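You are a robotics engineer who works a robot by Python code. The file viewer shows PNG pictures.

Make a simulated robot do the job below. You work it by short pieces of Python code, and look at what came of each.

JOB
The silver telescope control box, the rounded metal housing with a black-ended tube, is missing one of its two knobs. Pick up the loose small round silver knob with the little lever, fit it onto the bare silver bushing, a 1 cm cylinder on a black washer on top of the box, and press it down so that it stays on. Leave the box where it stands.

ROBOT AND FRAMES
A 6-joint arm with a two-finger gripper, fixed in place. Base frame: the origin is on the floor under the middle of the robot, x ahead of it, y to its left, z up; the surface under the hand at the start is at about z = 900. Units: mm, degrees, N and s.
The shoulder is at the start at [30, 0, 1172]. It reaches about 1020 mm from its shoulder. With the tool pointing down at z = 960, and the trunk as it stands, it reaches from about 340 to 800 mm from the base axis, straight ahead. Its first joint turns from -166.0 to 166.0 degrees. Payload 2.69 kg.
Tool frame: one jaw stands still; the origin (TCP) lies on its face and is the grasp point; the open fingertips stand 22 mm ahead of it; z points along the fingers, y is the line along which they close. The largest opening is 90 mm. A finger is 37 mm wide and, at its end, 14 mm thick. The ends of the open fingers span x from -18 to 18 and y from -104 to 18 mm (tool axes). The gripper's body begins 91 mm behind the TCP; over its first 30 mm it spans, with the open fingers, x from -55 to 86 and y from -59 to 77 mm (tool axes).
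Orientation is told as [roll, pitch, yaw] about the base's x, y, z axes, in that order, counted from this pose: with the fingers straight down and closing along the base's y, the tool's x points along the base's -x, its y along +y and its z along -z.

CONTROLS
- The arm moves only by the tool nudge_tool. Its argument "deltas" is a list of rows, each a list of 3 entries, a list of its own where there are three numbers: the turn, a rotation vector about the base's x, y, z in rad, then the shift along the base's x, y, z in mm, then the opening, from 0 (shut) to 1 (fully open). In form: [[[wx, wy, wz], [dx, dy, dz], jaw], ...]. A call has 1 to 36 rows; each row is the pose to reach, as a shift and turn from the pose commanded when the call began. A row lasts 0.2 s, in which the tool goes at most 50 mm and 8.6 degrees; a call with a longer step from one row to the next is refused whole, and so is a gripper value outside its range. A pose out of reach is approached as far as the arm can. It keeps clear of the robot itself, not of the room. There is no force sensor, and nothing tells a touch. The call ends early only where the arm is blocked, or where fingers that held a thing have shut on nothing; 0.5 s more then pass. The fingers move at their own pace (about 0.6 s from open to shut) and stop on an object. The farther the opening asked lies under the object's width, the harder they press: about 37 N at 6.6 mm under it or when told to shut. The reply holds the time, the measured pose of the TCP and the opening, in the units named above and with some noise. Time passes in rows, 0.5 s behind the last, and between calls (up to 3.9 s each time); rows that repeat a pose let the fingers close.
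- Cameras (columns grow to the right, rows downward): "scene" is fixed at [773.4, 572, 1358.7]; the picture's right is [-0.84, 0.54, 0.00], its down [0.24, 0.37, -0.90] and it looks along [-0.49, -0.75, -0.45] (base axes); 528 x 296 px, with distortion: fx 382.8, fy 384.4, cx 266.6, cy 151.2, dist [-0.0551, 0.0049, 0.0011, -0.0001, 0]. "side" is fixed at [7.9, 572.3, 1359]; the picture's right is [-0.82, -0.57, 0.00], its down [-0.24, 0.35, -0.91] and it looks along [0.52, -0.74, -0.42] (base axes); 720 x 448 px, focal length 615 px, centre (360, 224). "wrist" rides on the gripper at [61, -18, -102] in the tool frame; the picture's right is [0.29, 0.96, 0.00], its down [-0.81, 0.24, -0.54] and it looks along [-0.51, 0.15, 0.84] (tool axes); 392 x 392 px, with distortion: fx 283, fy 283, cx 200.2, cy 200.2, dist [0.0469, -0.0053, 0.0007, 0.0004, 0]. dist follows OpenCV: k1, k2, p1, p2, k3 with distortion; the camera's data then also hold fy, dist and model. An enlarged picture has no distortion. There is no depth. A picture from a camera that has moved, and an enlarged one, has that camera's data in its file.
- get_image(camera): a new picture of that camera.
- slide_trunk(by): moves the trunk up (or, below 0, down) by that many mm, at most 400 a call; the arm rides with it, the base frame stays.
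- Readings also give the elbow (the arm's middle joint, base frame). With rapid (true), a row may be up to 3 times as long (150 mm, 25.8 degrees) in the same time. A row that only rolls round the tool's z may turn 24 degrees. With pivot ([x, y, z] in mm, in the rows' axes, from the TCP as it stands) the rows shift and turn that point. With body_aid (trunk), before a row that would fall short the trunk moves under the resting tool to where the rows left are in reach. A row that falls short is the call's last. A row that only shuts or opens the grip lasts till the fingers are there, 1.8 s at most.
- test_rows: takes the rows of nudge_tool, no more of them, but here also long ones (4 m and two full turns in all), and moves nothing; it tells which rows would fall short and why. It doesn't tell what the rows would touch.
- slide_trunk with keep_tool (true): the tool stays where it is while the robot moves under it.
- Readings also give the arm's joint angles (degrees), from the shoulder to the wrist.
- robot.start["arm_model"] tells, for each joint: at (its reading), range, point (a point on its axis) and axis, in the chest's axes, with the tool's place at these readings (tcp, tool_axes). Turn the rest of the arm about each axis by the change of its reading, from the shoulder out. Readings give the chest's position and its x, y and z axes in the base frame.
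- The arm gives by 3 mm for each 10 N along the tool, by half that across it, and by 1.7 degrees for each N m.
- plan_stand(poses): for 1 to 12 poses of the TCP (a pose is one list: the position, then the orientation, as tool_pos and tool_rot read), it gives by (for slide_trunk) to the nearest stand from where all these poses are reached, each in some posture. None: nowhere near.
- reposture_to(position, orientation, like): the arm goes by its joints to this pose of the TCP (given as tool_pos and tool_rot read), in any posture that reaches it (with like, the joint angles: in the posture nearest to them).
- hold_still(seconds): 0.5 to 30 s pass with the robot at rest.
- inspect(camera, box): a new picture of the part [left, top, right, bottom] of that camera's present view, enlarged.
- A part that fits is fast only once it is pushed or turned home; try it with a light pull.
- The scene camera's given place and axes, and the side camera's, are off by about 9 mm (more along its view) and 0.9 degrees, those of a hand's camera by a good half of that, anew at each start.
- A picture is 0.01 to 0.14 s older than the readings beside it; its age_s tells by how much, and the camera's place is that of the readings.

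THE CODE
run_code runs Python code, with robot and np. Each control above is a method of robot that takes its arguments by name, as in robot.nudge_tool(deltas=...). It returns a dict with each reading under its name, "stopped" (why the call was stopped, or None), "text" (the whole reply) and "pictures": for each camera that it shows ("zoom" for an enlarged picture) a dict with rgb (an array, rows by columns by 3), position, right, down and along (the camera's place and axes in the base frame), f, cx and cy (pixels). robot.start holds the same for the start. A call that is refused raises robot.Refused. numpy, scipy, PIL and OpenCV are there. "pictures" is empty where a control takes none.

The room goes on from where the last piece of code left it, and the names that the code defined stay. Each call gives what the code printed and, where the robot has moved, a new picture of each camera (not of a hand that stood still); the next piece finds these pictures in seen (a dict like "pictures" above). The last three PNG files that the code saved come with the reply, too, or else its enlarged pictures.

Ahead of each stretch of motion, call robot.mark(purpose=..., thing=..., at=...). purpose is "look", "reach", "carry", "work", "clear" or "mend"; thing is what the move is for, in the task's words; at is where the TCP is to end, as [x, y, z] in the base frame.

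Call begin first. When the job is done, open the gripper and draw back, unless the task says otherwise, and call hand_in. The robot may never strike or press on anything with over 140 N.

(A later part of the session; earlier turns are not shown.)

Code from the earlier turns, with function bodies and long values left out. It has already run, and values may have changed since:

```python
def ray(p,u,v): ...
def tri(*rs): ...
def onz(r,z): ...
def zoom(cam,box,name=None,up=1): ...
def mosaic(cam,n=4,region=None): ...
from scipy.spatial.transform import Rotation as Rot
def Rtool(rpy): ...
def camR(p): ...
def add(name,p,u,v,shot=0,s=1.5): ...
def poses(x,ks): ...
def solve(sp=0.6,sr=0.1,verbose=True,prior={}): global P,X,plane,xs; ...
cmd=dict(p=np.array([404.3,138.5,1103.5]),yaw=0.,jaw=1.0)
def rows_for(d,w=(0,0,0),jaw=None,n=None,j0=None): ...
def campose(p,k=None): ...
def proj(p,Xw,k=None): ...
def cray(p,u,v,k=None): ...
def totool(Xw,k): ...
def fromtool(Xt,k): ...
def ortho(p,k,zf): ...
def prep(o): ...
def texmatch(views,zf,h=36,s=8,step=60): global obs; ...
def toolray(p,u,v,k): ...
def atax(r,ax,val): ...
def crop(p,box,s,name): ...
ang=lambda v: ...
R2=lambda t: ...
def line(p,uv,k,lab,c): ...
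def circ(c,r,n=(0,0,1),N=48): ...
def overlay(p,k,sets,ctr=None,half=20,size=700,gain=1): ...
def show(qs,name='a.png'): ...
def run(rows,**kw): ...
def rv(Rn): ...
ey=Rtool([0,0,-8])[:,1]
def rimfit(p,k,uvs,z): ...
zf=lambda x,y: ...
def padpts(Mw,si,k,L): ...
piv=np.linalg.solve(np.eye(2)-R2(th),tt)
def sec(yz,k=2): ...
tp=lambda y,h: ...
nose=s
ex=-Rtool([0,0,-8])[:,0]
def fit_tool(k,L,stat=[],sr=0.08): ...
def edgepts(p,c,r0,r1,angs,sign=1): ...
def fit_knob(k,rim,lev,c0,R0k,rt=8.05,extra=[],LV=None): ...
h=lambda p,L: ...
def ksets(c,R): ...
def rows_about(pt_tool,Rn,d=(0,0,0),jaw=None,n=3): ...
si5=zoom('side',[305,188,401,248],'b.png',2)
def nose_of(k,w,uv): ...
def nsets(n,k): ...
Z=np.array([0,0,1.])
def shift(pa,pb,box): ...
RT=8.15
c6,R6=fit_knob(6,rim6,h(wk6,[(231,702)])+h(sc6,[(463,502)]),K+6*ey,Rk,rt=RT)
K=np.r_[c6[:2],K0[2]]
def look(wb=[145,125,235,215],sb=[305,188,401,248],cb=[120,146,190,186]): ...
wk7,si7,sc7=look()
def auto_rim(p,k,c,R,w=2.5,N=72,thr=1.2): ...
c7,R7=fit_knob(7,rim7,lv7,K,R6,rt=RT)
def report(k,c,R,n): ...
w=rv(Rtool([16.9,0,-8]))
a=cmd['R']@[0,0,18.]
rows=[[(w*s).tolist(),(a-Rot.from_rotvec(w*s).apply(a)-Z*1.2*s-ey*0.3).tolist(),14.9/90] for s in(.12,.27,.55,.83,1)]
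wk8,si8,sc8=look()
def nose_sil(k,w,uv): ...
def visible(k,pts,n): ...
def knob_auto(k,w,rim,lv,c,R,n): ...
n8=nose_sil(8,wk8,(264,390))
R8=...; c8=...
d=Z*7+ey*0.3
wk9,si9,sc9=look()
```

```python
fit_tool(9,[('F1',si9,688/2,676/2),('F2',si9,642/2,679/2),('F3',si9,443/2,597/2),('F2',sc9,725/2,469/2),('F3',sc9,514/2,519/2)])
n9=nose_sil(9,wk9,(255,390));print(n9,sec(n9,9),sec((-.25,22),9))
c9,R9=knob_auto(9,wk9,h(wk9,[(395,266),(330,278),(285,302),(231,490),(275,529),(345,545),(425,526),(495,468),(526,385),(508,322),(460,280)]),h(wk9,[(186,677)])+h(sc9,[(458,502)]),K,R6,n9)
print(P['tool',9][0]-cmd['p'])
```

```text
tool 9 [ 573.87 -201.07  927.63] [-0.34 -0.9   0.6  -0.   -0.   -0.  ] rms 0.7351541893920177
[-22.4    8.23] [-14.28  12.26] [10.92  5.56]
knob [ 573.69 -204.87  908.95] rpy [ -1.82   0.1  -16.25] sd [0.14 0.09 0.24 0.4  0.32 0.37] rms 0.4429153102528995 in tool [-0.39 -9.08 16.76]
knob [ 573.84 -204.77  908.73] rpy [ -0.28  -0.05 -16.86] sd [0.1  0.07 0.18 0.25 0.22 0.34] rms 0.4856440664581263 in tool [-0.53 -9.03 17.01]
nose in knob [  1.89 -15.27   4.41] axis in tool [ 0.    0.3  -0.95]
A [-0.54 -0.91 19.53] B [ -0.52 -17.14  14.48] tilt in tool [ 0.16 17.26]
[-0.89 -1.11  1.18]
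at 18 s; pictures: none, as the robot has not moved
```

```python
d=-Z*5.4+ey*0.2+ex*0.3
robot.mark(purpose='mend',thing='loose small round silver knob',at=(cmd['p']+d).tolist())
r=run(rows_for(d,n=4))
wk10,si10,sc10=look()
```

```text
t: 19.5
tool_pos: [573.8, -200.5, 922.8]
tool_rot: [17.1, 0.1, -7.9]
opening: 14.6
joint angles: [26.8, 47.6, 0.0, 92.7, 22.0, 47.4, -34.9]
elbow: [320.9, -145.4, 1417.4]
joints allow a turn about the tool's z of: [200.0, -130.0]
trunk travel left (down, up): [-240.0, 300.0]
chest position: [2.9, -0.8, 1170.1]
chest axes: [[1.0, 0.0, -0.003], [0.0, 1.0, 0.0014], [0.003, -0.0014, 1.0]]
stopped None cmd [ 575.08 -199.8   921.05] [16.9  0.  -8. ] 14.9
shot 10 tcp by cam [ 573.24 -199.65  922.96] [16.99  0.24 -7.81]
at 19 s; pictures: scene, wrist, side, a.png, b.png, c.png
```

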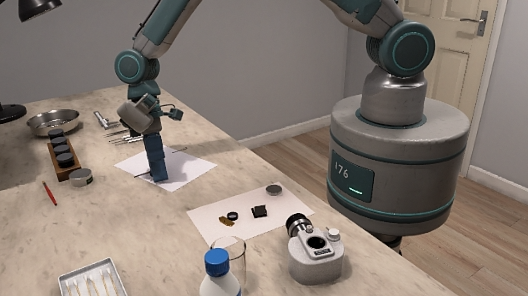

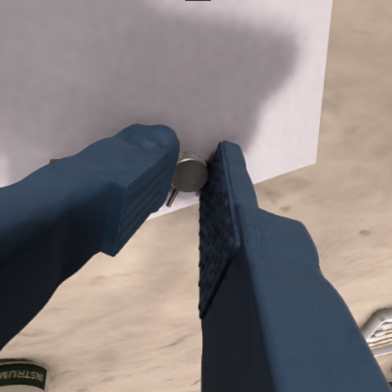

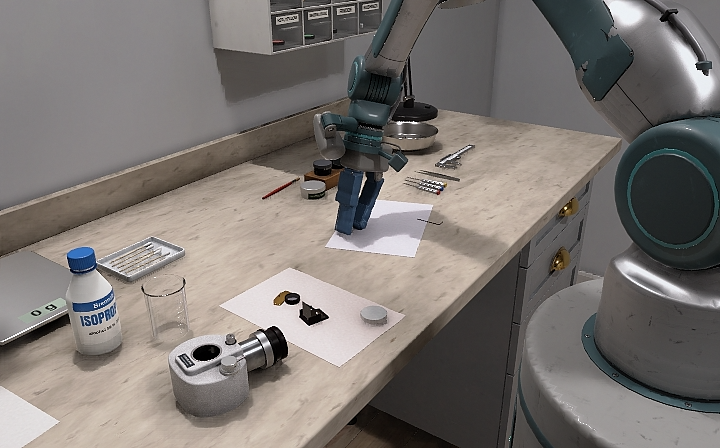

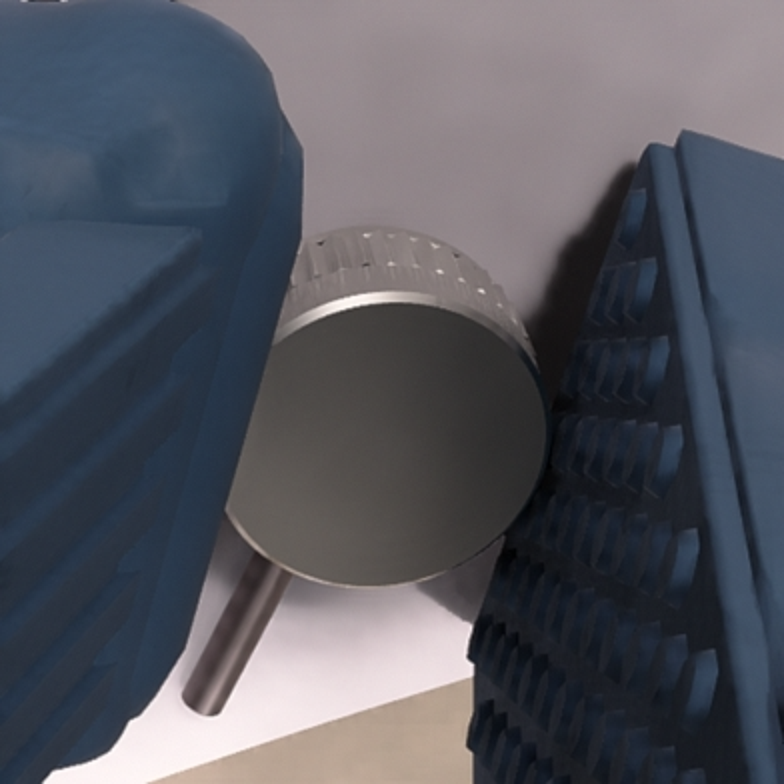

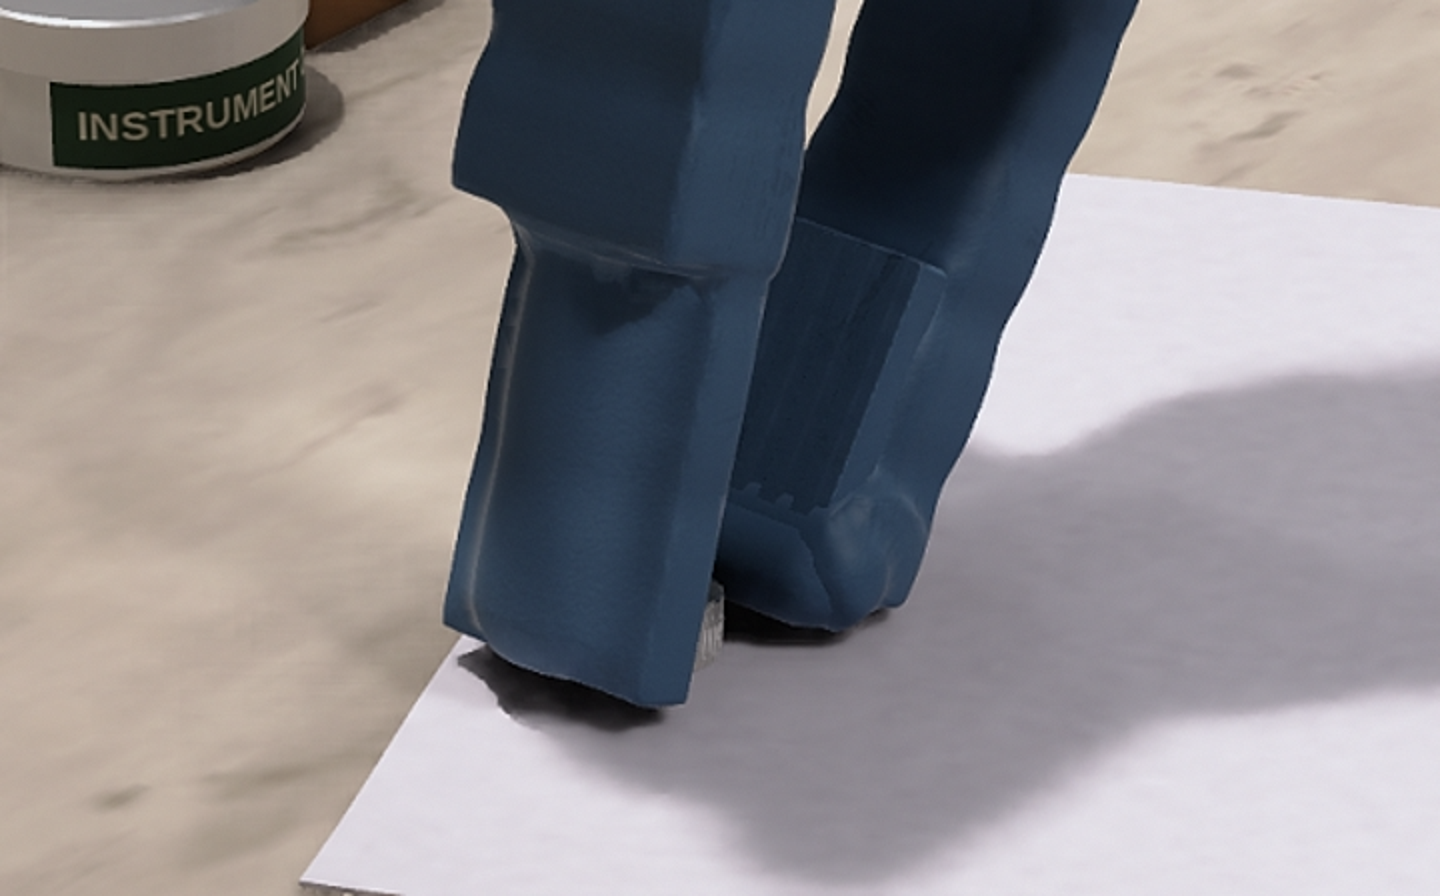

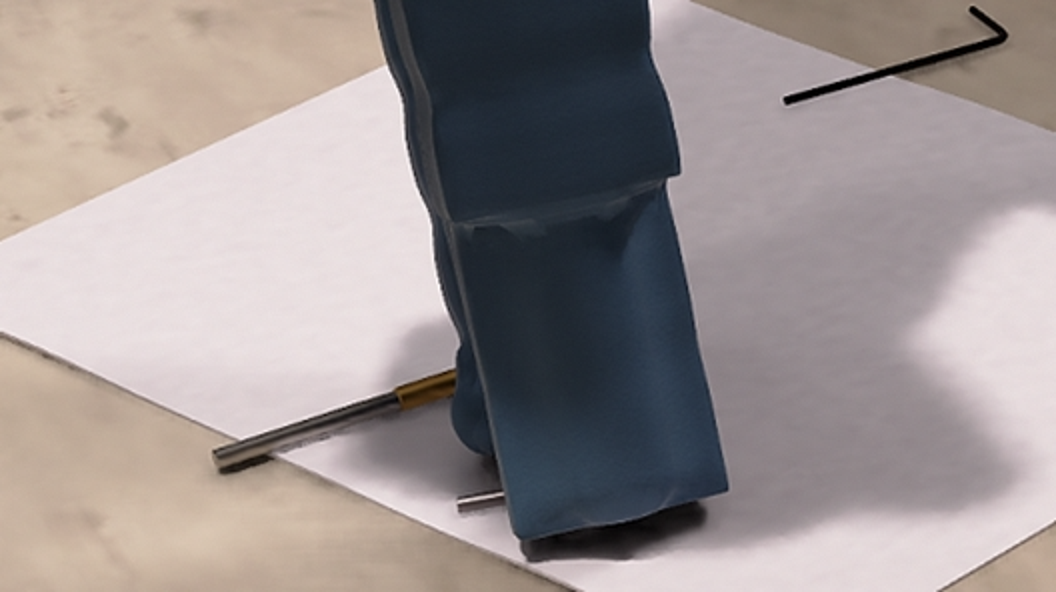

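```python
fit_tool(10,[('F1',si10,686/2,703/2),('F2',si10,641/2,708/2),('F3',si10,442/2,624/2),('F2',sc10,729/2,490/2),('F3',sc10,519/2,540/2)])
n10=nose_sil(10,wk10,(258,390));print(n10,sec(n10,10),sec((-.25,22),10))
c10,R10=knob_auto(10,wk10,h(wk10,[(395,302),(330,313),(277,341),(227,510),(280,565),(360,586),(440,567),(512,510),(545,425),(525,357),(470,316)]),h(wk10,[(201,708)])+h(sc10,[(458,504)]),c9,R9,n10)
print(P['tool',10][0]-cmd['p'])
print(sec(totool(c10,10)[1:],10))
sz=zoom('side',[335,215,375,240],'b.png',2)
show([overlay(p,10,ksets(c10,R10)+nsets(n10,10),half=24,size=850,gain=1.8) for p in(wk10,sz)],'a.png')
show([overlay(p,k,[],ctr=fromtool([12,-28,14],k),half=14,size=600,gain=2.2) for p,k in((si10,10),(si7,7),(si5,5))],'c.png')
```

```text
tool 10 [ 573.83 -200.65  924.26] [ 0.6  -1.    1.31 -0.   -0.01 -0.01] rms 0.8400963988257569
[-22.27   8.19] [-13.76   8.96] [11.33  2.19]
knob [ 573.26 -205.08  909.83] rpy [  2.92   1.88 -15.64] sd [0.14 0.09 0.23 0.4  0.31 0.36] rms 1.2888160815446634 in tool [-0.09 -8.49 12.5 ]
knob [ 573.69 -204.77  909.29] rpy [  5.44   2.14 -16.85] sd [0.1  0.07 0.17 0.28 0.22 0.33] rms 0.6173373023953146 in tool [-0.48 -8.29 13.12]
nose in knob [  1.83 -14.56   2.08] axis in tool [-0.02  0.2  -0.98]
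A [-0.45  0.04 14.78] B [ -0.51 -16.63  11.45] tilt in tool [-1.02 11.28]
[-1.25 -0.85  3.21]
[1.05 8.34]
at 19 s; pictures: b.png, a.png, c.png
```

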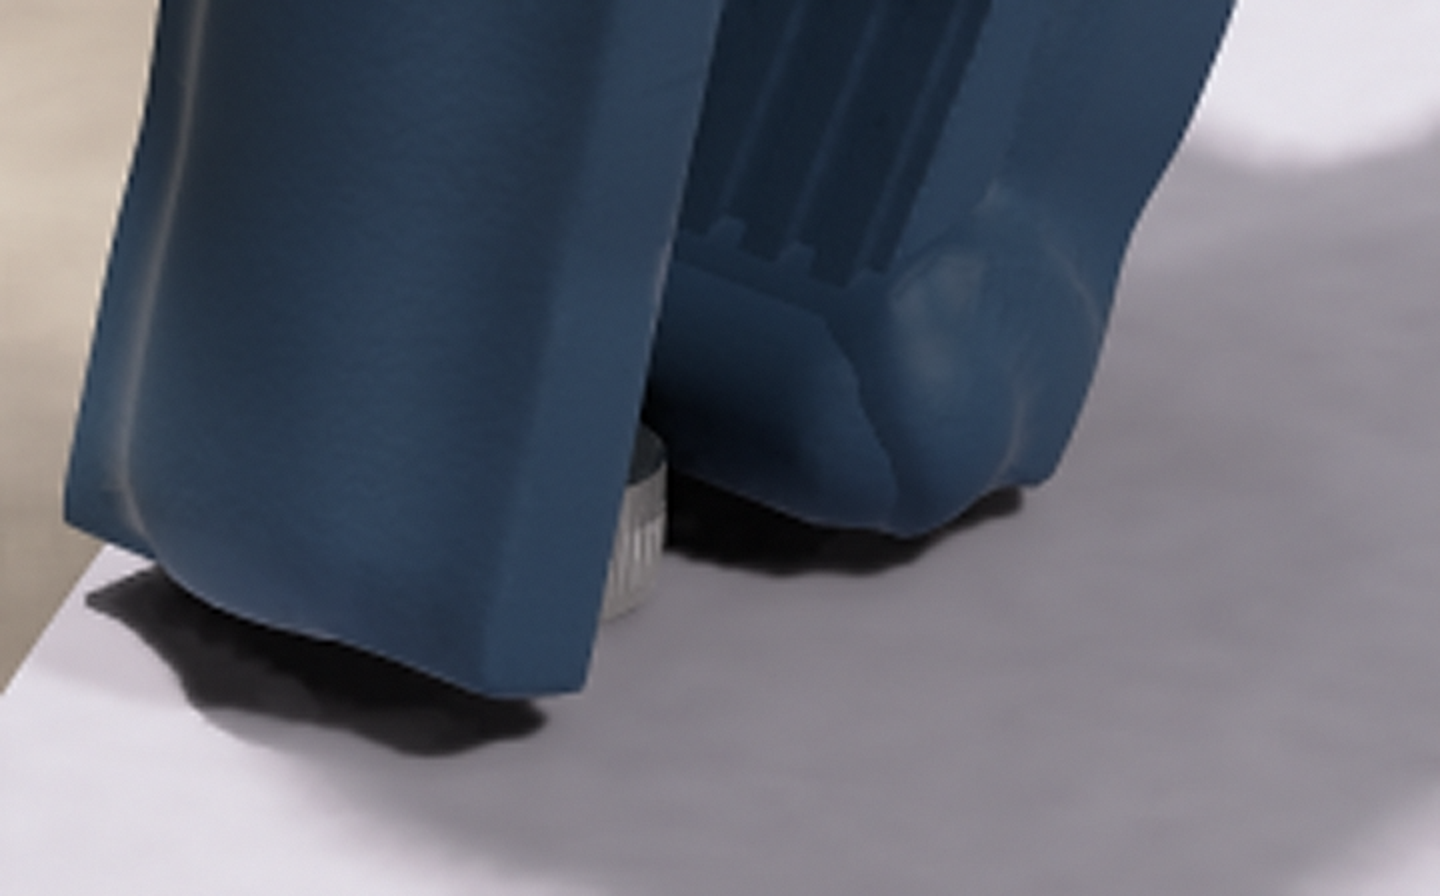

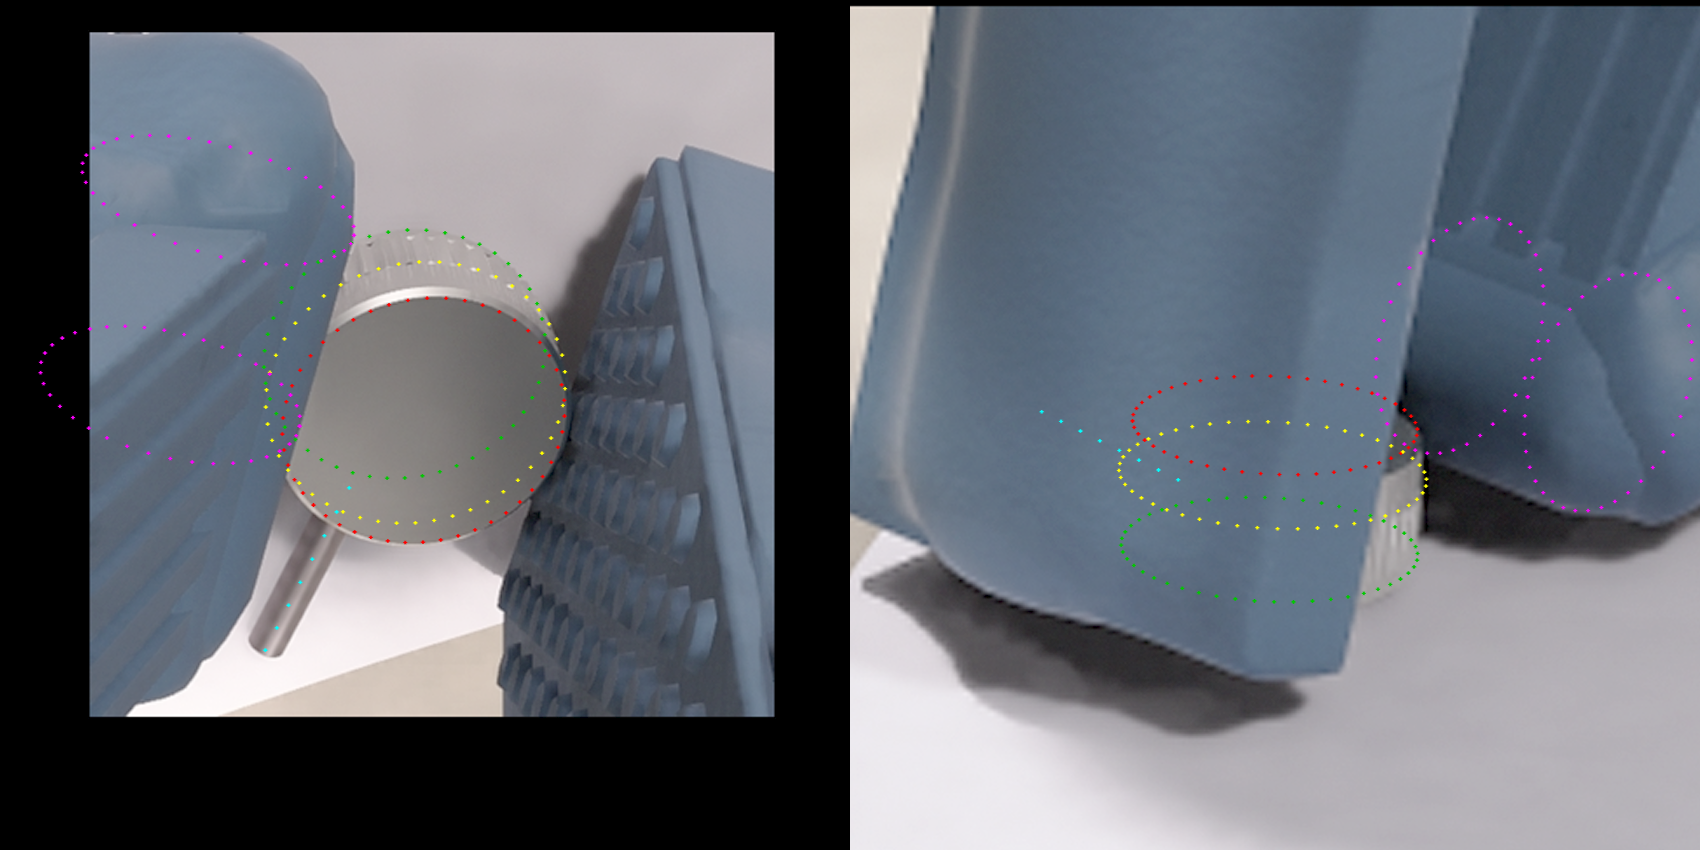

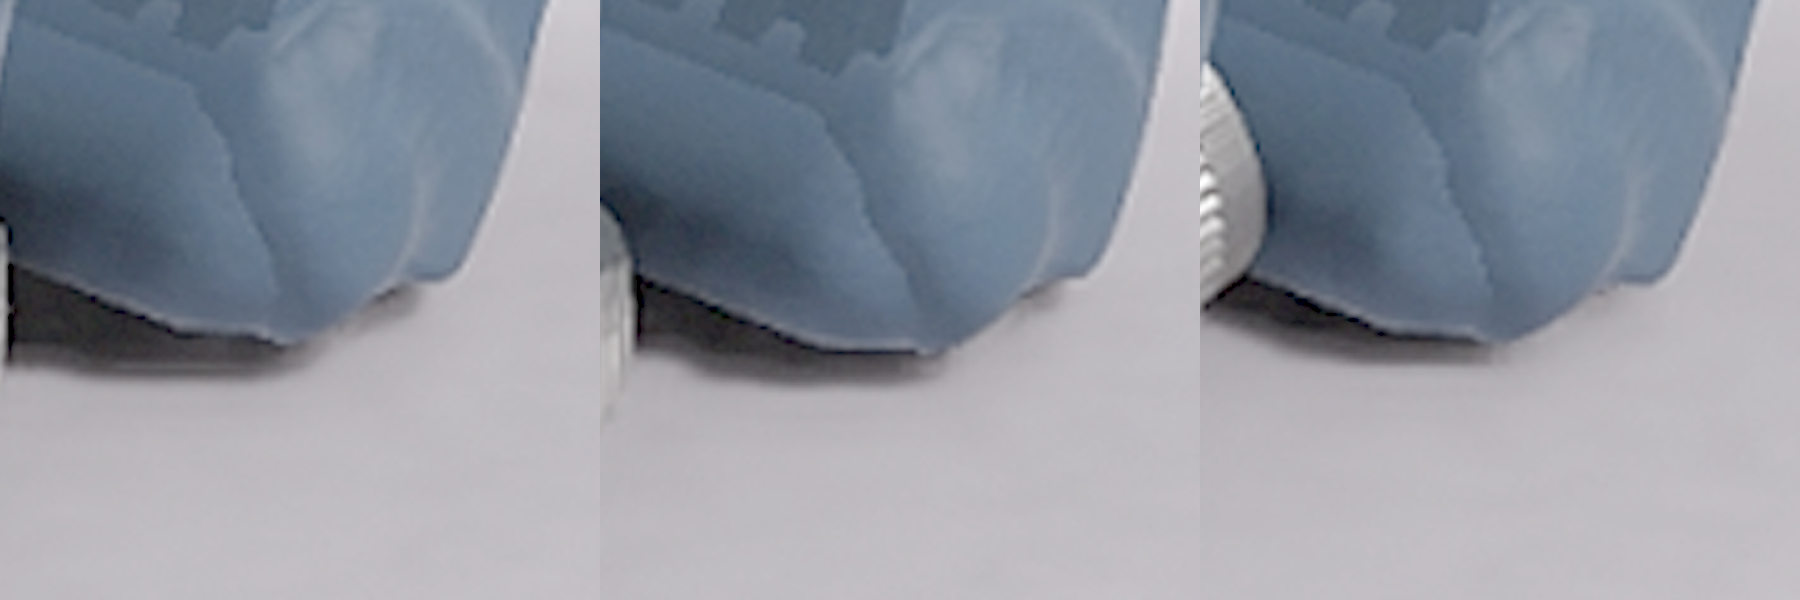

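```python
rows=[[[0,0,0],(Z*z).tolist(),j/90] for z,j in((2,14.9),(4,14.9),(4.8,19.1),(5.0,19.1),(5.0,15.95),(4.8,15.95))]
robot.mark(purpose='mend',thing='loose small round silver knob',at=(cmd['p']+rows[-1][1]).tolist())
r=run(rows)
wk11,si11,sc11=look()
```

```text
t: 20.9
tool_pos: [574.1, -199.9, 926.7]
tool_rot: [17.1, 0.1, -7.9]
opening: 15.8
joint angles: [26.7, 47.1, 0.0, 92.9, 21.9, 47.6, -34.8]
elbow: [318.0, -146.7, 1418.5]
joints allow a turn about the tool's z of: [200.0, -130.0]
trunk travel left (down, up): [-240.0, 300.0]
chest position: [3.2, -0.9, 1170.0]
chest axes: [[1.0, 0.0, -0.0034], [0.0, 1.0, 0.0014], [0.0034, -0.0014, 1.0]]
stopped None cmd [ 575.08 -199.8   925.85] [16.9  0.  -8. ] 15.950000000000001
shot 11 tcp by cam [ 573.67 -201.01  926.82] [16.94  0.14 -7.93]
at 21 s; pictures: scene, wrist, side, a.png, b.png, c.png
```

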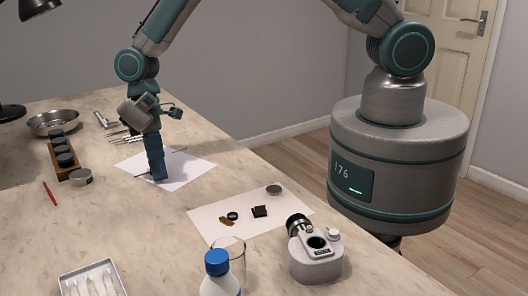

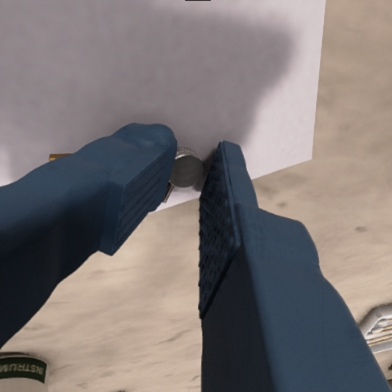

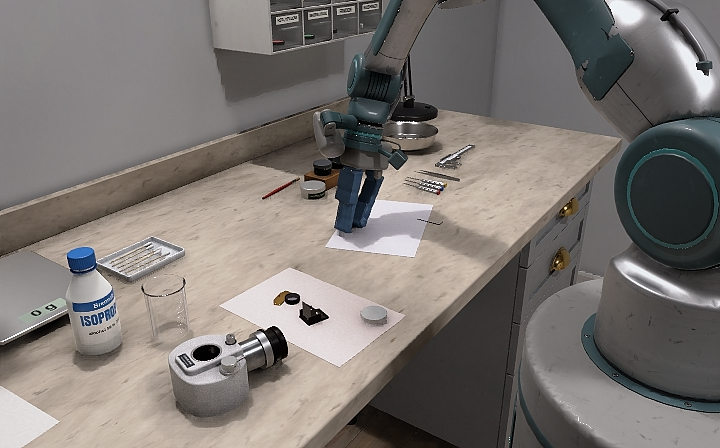

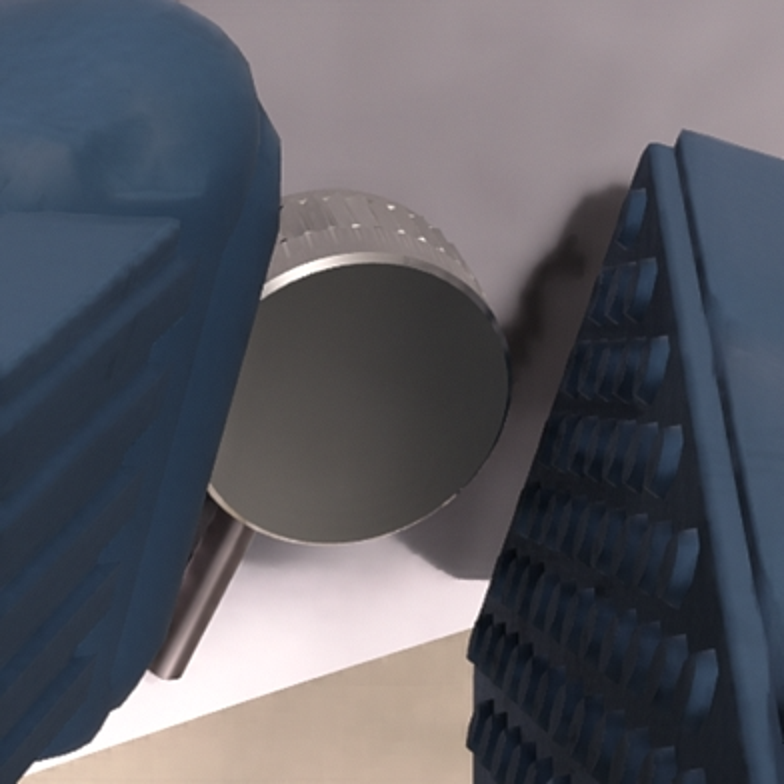

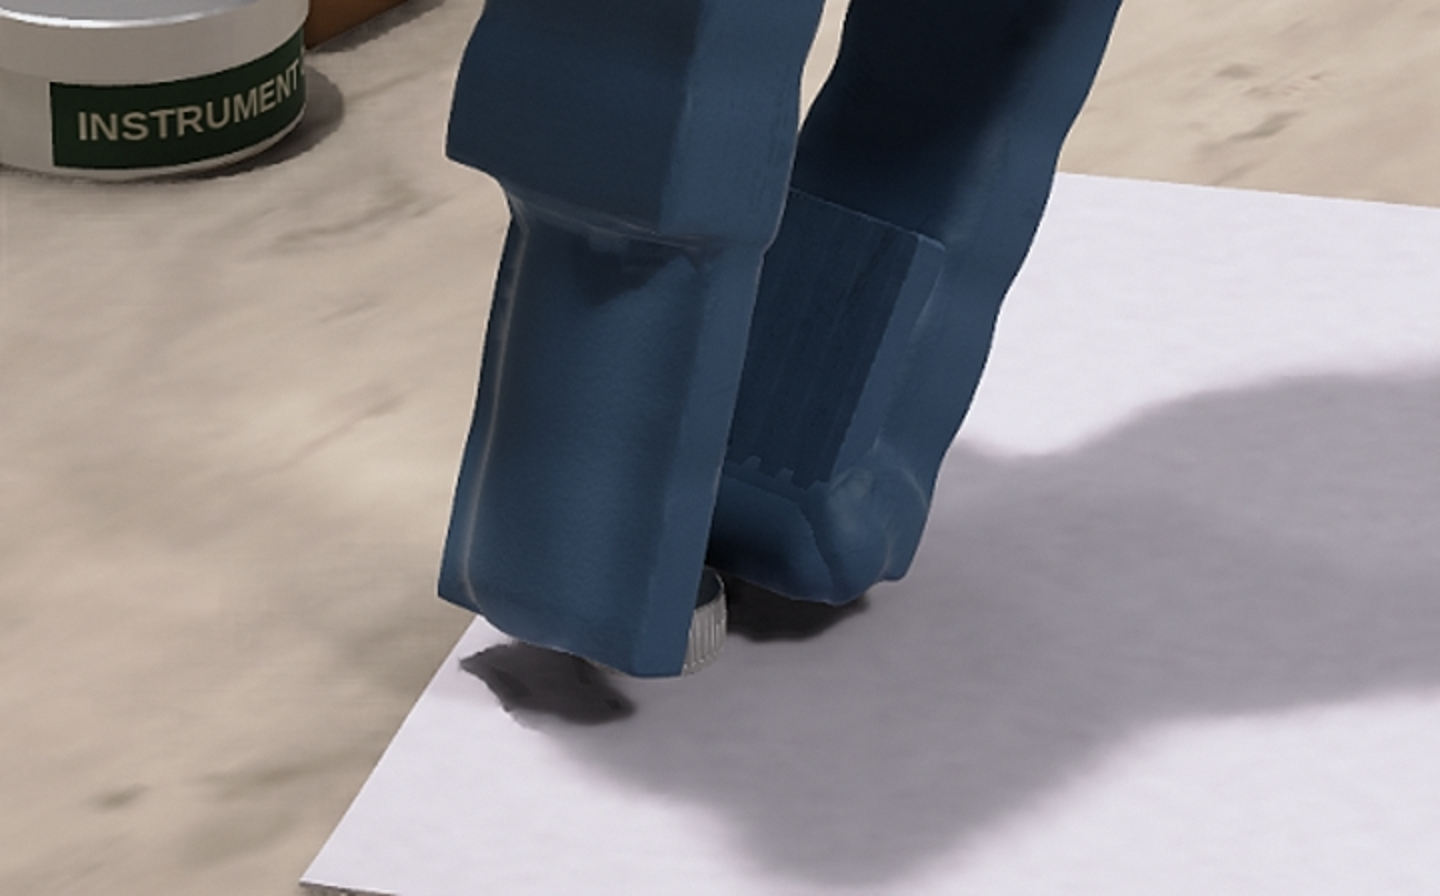

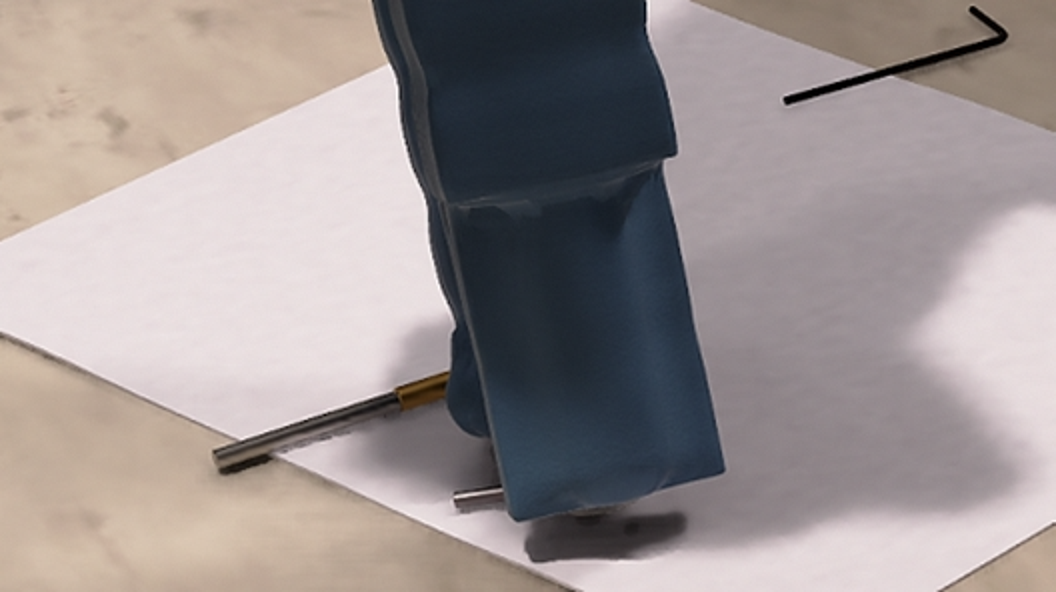

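```python
fit_tool(11,[('F1',si11,682/2,675/2),('F2',si11,636/2,678/2),('F3',si11,437/2,595/2),('F2',sc11,725/2,471/2),('F3',sc11,514/2,521/2)])
n11=nose_sil(11,wk11,(234,390));print(n11,nose_of(11,wk11,(180,222)),sec(n11,11),sec((-.25,22),11))
c11,R11=knob_auto(11,wk11,h(wk11,[(375,264),(310,275),(262,299),(211,485),(255,526),(325,542),(405,524),(475,466),(507,382),(489,320),(440,278)]),h(wk11,[(163,672)])+h(sc11,[(454,500)]),c9,R9,n11)
print(P['tool',11][0]-cmd['p'],sec(totool(c11,11)[1:],11))
```

```text
tool 11 [ 574.14 -200.42  927.93] [ 0.47  0.59  1.11  0.   -0.01 -0.  ] rms 0.6720135193004956
[-23.32   8.5 ] [-23.33   8.5 ] [-14.41  12.04] [11.59  5.85]
knob [ 574.   -205.18  908.89] rpy [ -1.49   0.29 -17.28] sd [0.14 0.09 0.24 0.4  0.32 0.37] rms 0.5816528618579971 in tool [ -0.56 -10.08  16.83]
knob [ 574.03 -205.12  908.89] rpy [ -0.38   0.07 -17.79] sd [0.1  0.07 0.18 0.25 0.22 0.34] rms 0.28585296726069337 in tool [ -0.59 -10.02  16.85]
nose in knob [  2.02 -15.06   4.01] axis in tool [ 0.    0.3  -0.95]
A [-0.59 -1.9  19.38] B [ -0.59 -18.13  14.32] tilt in tool [ 0.   17.31]
[-0.94 -0.62  2.08] [0.74 7.93]
at 21 s; pictures: none, as the robot has not moved
```

```python
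rows=[[[0,0,0],(ey*y+Z*z).tolist(),cmd['jaw']] for y,z in((-.6,-.5),(-.8,-2),(-.8,-3.8),(-.8,-5.0))]
robot.mark(purpose='mend',thing='loose small round silver knob',at=(cmd['p']+rows[-1][1]).tolist())
r=run(rows)
wk12,si12,sc12=look()
```

```text
t: 22.2
tool_pos: [573.7, -201.1, 922.1]
tool_rot: [17.1, 0.1, -7.9]
opening: 15.8
joint angles: [26.8, 47.5, 0.0, 92.9, 22.1, 47.3, -35.1]
elbow: [320.1, -146.2, 1415.8]
joints allow a turn about the tool's z of: [200.0, -130.0]
trunk travel left (down, up): [-240.0, 300.0]
chest position: [3.2, -0.9, 1170.0]
chest axes: [[1.0, 0.0, -0.0033], [0.0, 1.0, 0.0014], [0.0033, -0.0014, 1.0]]
stopped None cmd [ 574.97 -200.59  920.85] [16.9  0.  -8. ] 15.950000000000001
shot 12 tcp by cam [ 573.7  -201.35  923.68] [17.02  0.06 -7.9 ]
at 22 s; pictures: scene, wrist, side, a.png, b.png, c.png
```

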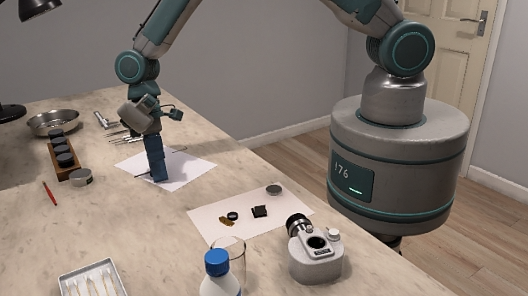

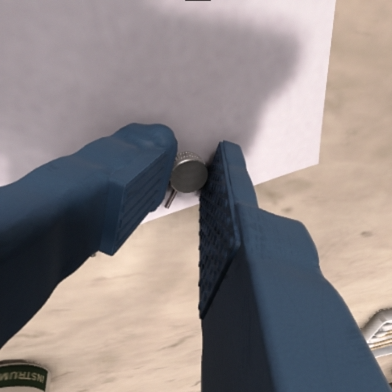

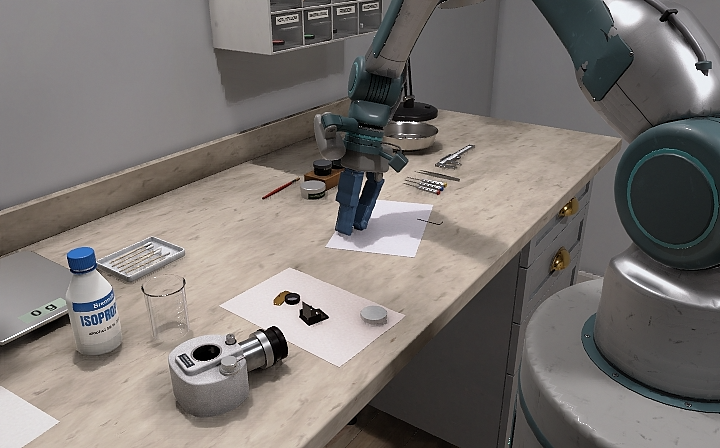

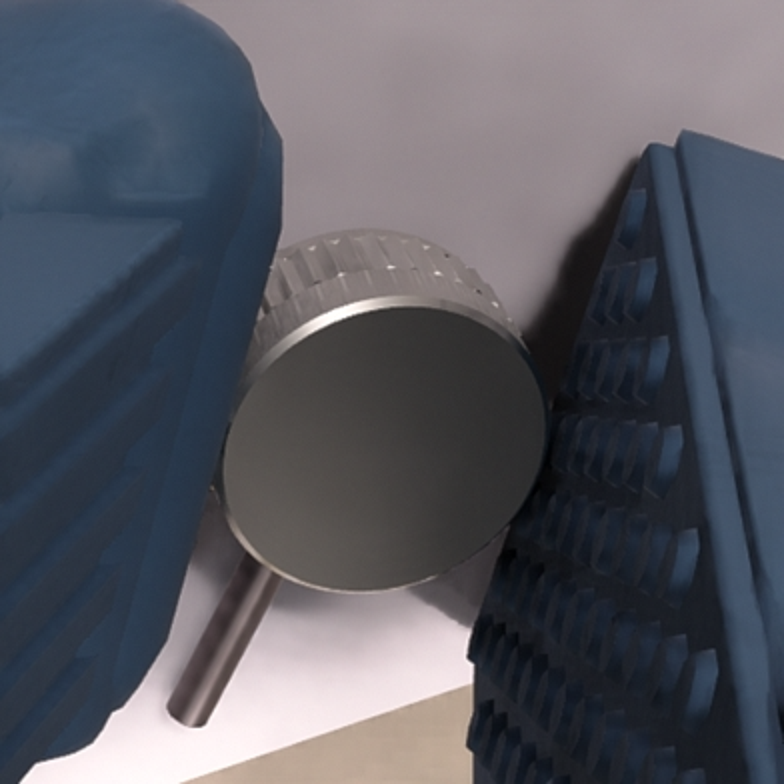

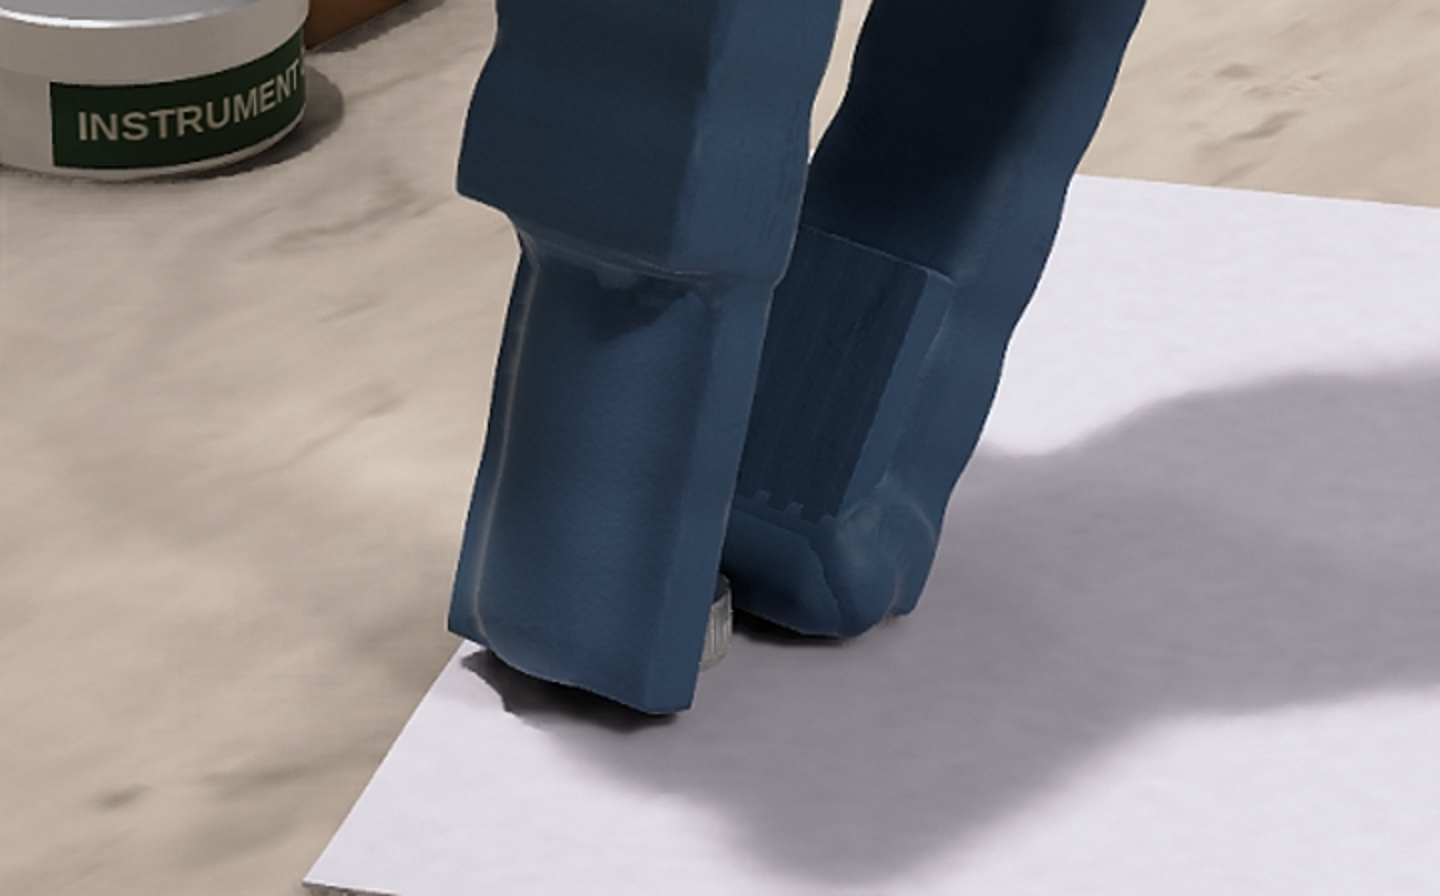

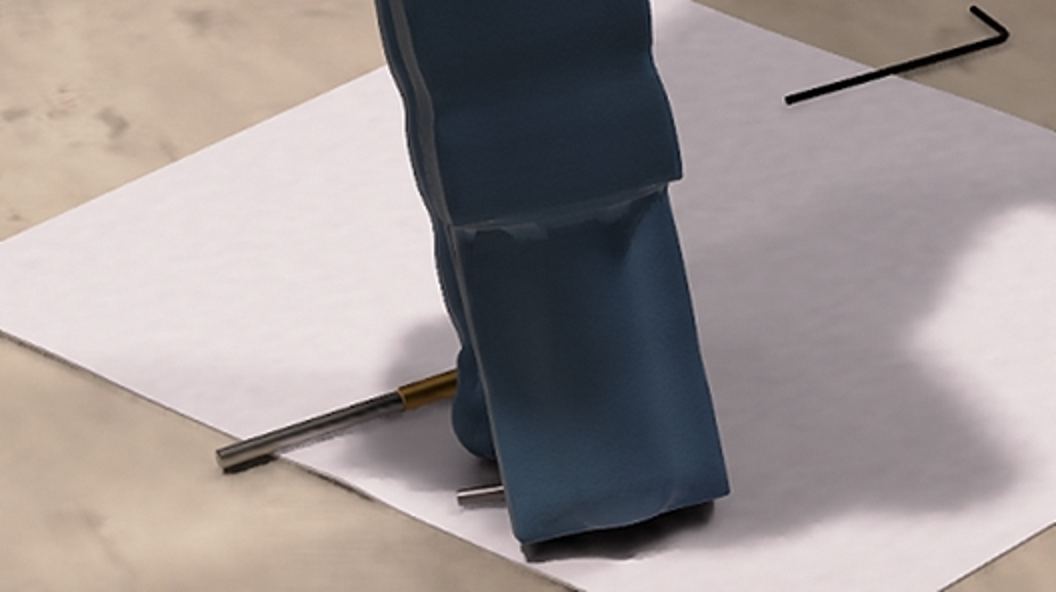

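```python
fit_tool(12,[('F1',si12,690/2,709/2),('F2',si12,645/2,714/2),('F3',si12,447/2,630/2),('F2',sc12,730/2,495/2),('F3',sc12,520/2,544/2)])
n12=nose_sil(12,wk12,(237,390));print(n12,nose_of(12,wk12,(183,223)),sec(n12,12),sec((-.25,22),12))
c12,R12=knob_auto(12,wk12,h(wk12,[(405,307),(340,316),(275,359),(225,470),(250,540),(305,581),(365,590),(445,570),(512,513),(544,430),(524,360),(472,320)]),h(wk12,[(186,719)])+h(sc12,[(458,497)]),c11,R11,n12)
print(P['tool',12][0]-cmd['p'],sec(totool(c12,12)[1:],12))
show([overlay(p,12,ksets(c12,R12)+nsets(n12,12),half=24,size=850,gain=1.8) for p in(wk12,si12)],'a.png')
```

```text
tool 12 [ 573.62 -201.29  923.24] [-0.08  0.05 -0.43 -0.   -0.   -0.  ] rms 0.5213736416344662
[-23.19   8.46] [-23.2    8.46] [-15.22   7.41] [10.68  1.17]
knob [ 573.75 -205.22  908.17] rpy [  0.13  -0.47 -18.57] sd [0.13 0.08 0.22 0.36 0.31 0.36] rms 0.9496508706974184 in tool [-0.69 -8.11 13.28]
knob [ 573.4  -205.43  908.88] rpy [  0.02   0.18 -18.24] sd [0.08 0.05 0.13 0.17 0.17 0.32] rms 0.6579676223936358 in tool [-0.37 -8.15 12.53]
nose in knob [  2.43 -15.39  -0.5 ] axis in tool [-0.    0.29 -0.96]
A [-0.37 -0.02 15.01] B [ -0.38 -16.28  10.05] tilt in tool [-0.12 16.96]
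[-1.36 -0.7   2.39] [0.35 7.92]
at 22 s; pictures: a.png
```

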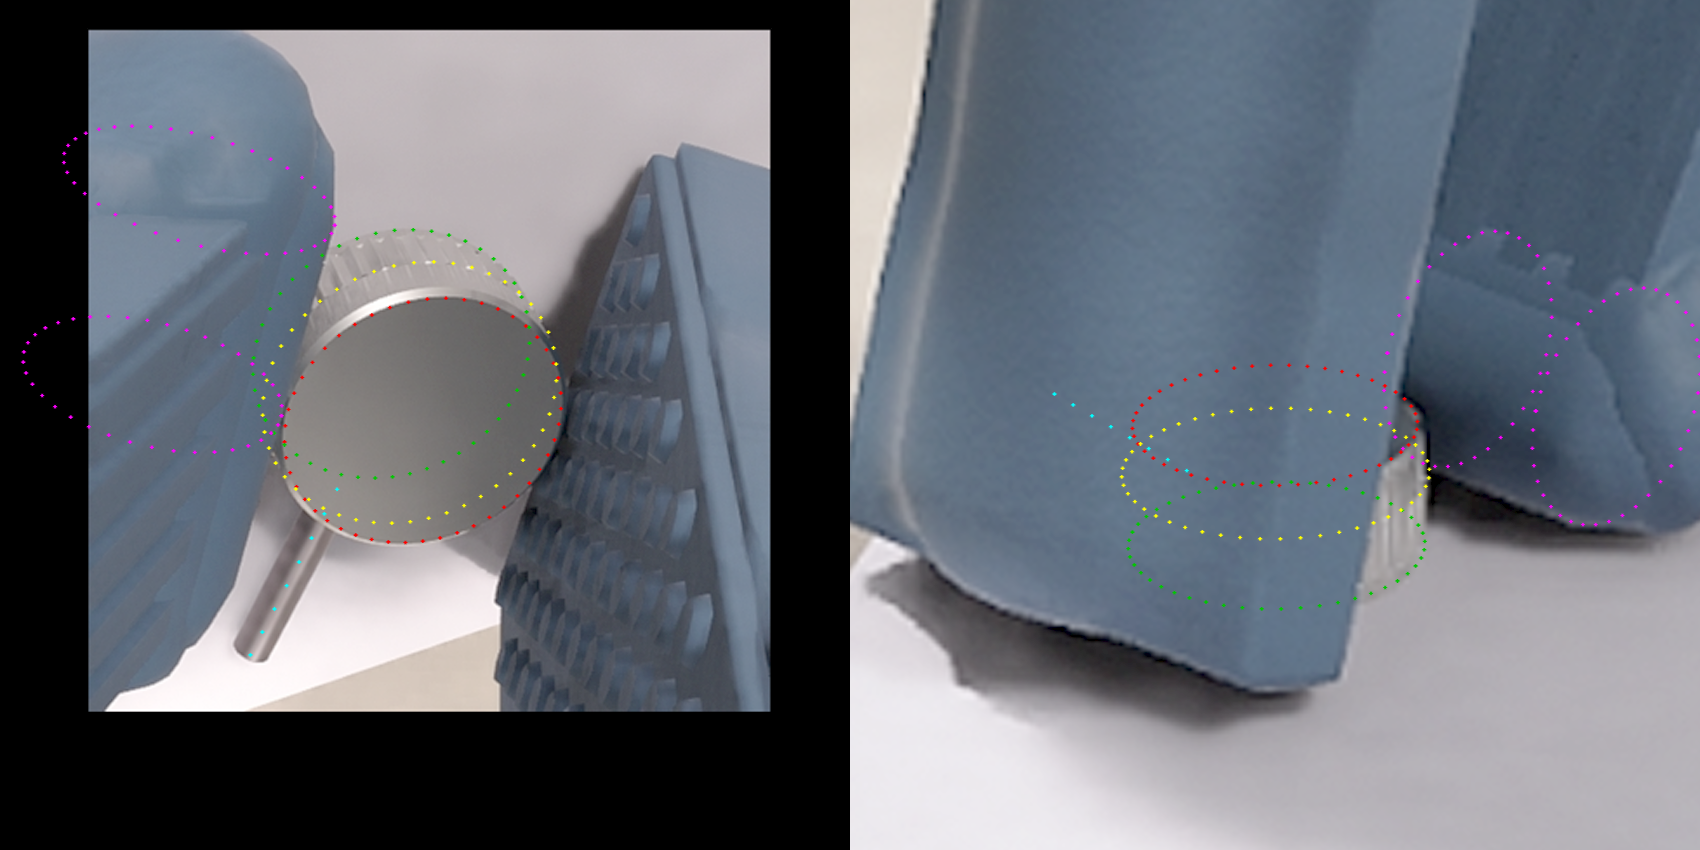

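```python
w=rv(Rtool([17.6,0,-8]));a=cmd['R']@[0,0,15.]
rows=[[(w*s).tolist(),(a-Rot.from_rotvec(w*s).apply(a)-Z*0.3*s+ey*0.1*s).tolist(),12.9/90] for s in(.5,1)]
robot.mark(purpose='reach',thing='loose small round silver knob',at=(cmd['p']+rows[-1][1]).tolist())
r=run(rows)
wk13,si13,sc13=look()
```

```text
t: 22.8
tool_pos: [573.8, -201.2, 921.9]
tool_rot: [17.5, 0.0, -7.9]
opening: 14.5
joint angles: [27.0, 47.7, 0.0, 92.8, 22.7, 47.5, -35.7]
elbow: [323.0, -147.1, 1416.5]
joints allow a turn about the tool's z of: [200.0, -130.0]
trunk travel left (down, up): [-240.0, 300.0]
chest position: [3.1, -0.9, 1170.0]
chest axes: [[1.0, 0.0, -0.0032], [0.0, 1.0, 0.0015], [0.0032, -0.0015, 1.0]]
stopped None cmd [ 574.96 -200.67  920.5 ] [17.6  0.  -8. ] 12.9
shot 13 tcp by cam [ 574.26 -199.65  922.41] [17.44 -0.03 -7.94]
at 23 s; pictures: scene, wrist, side, a.png, b.png, c.png
```

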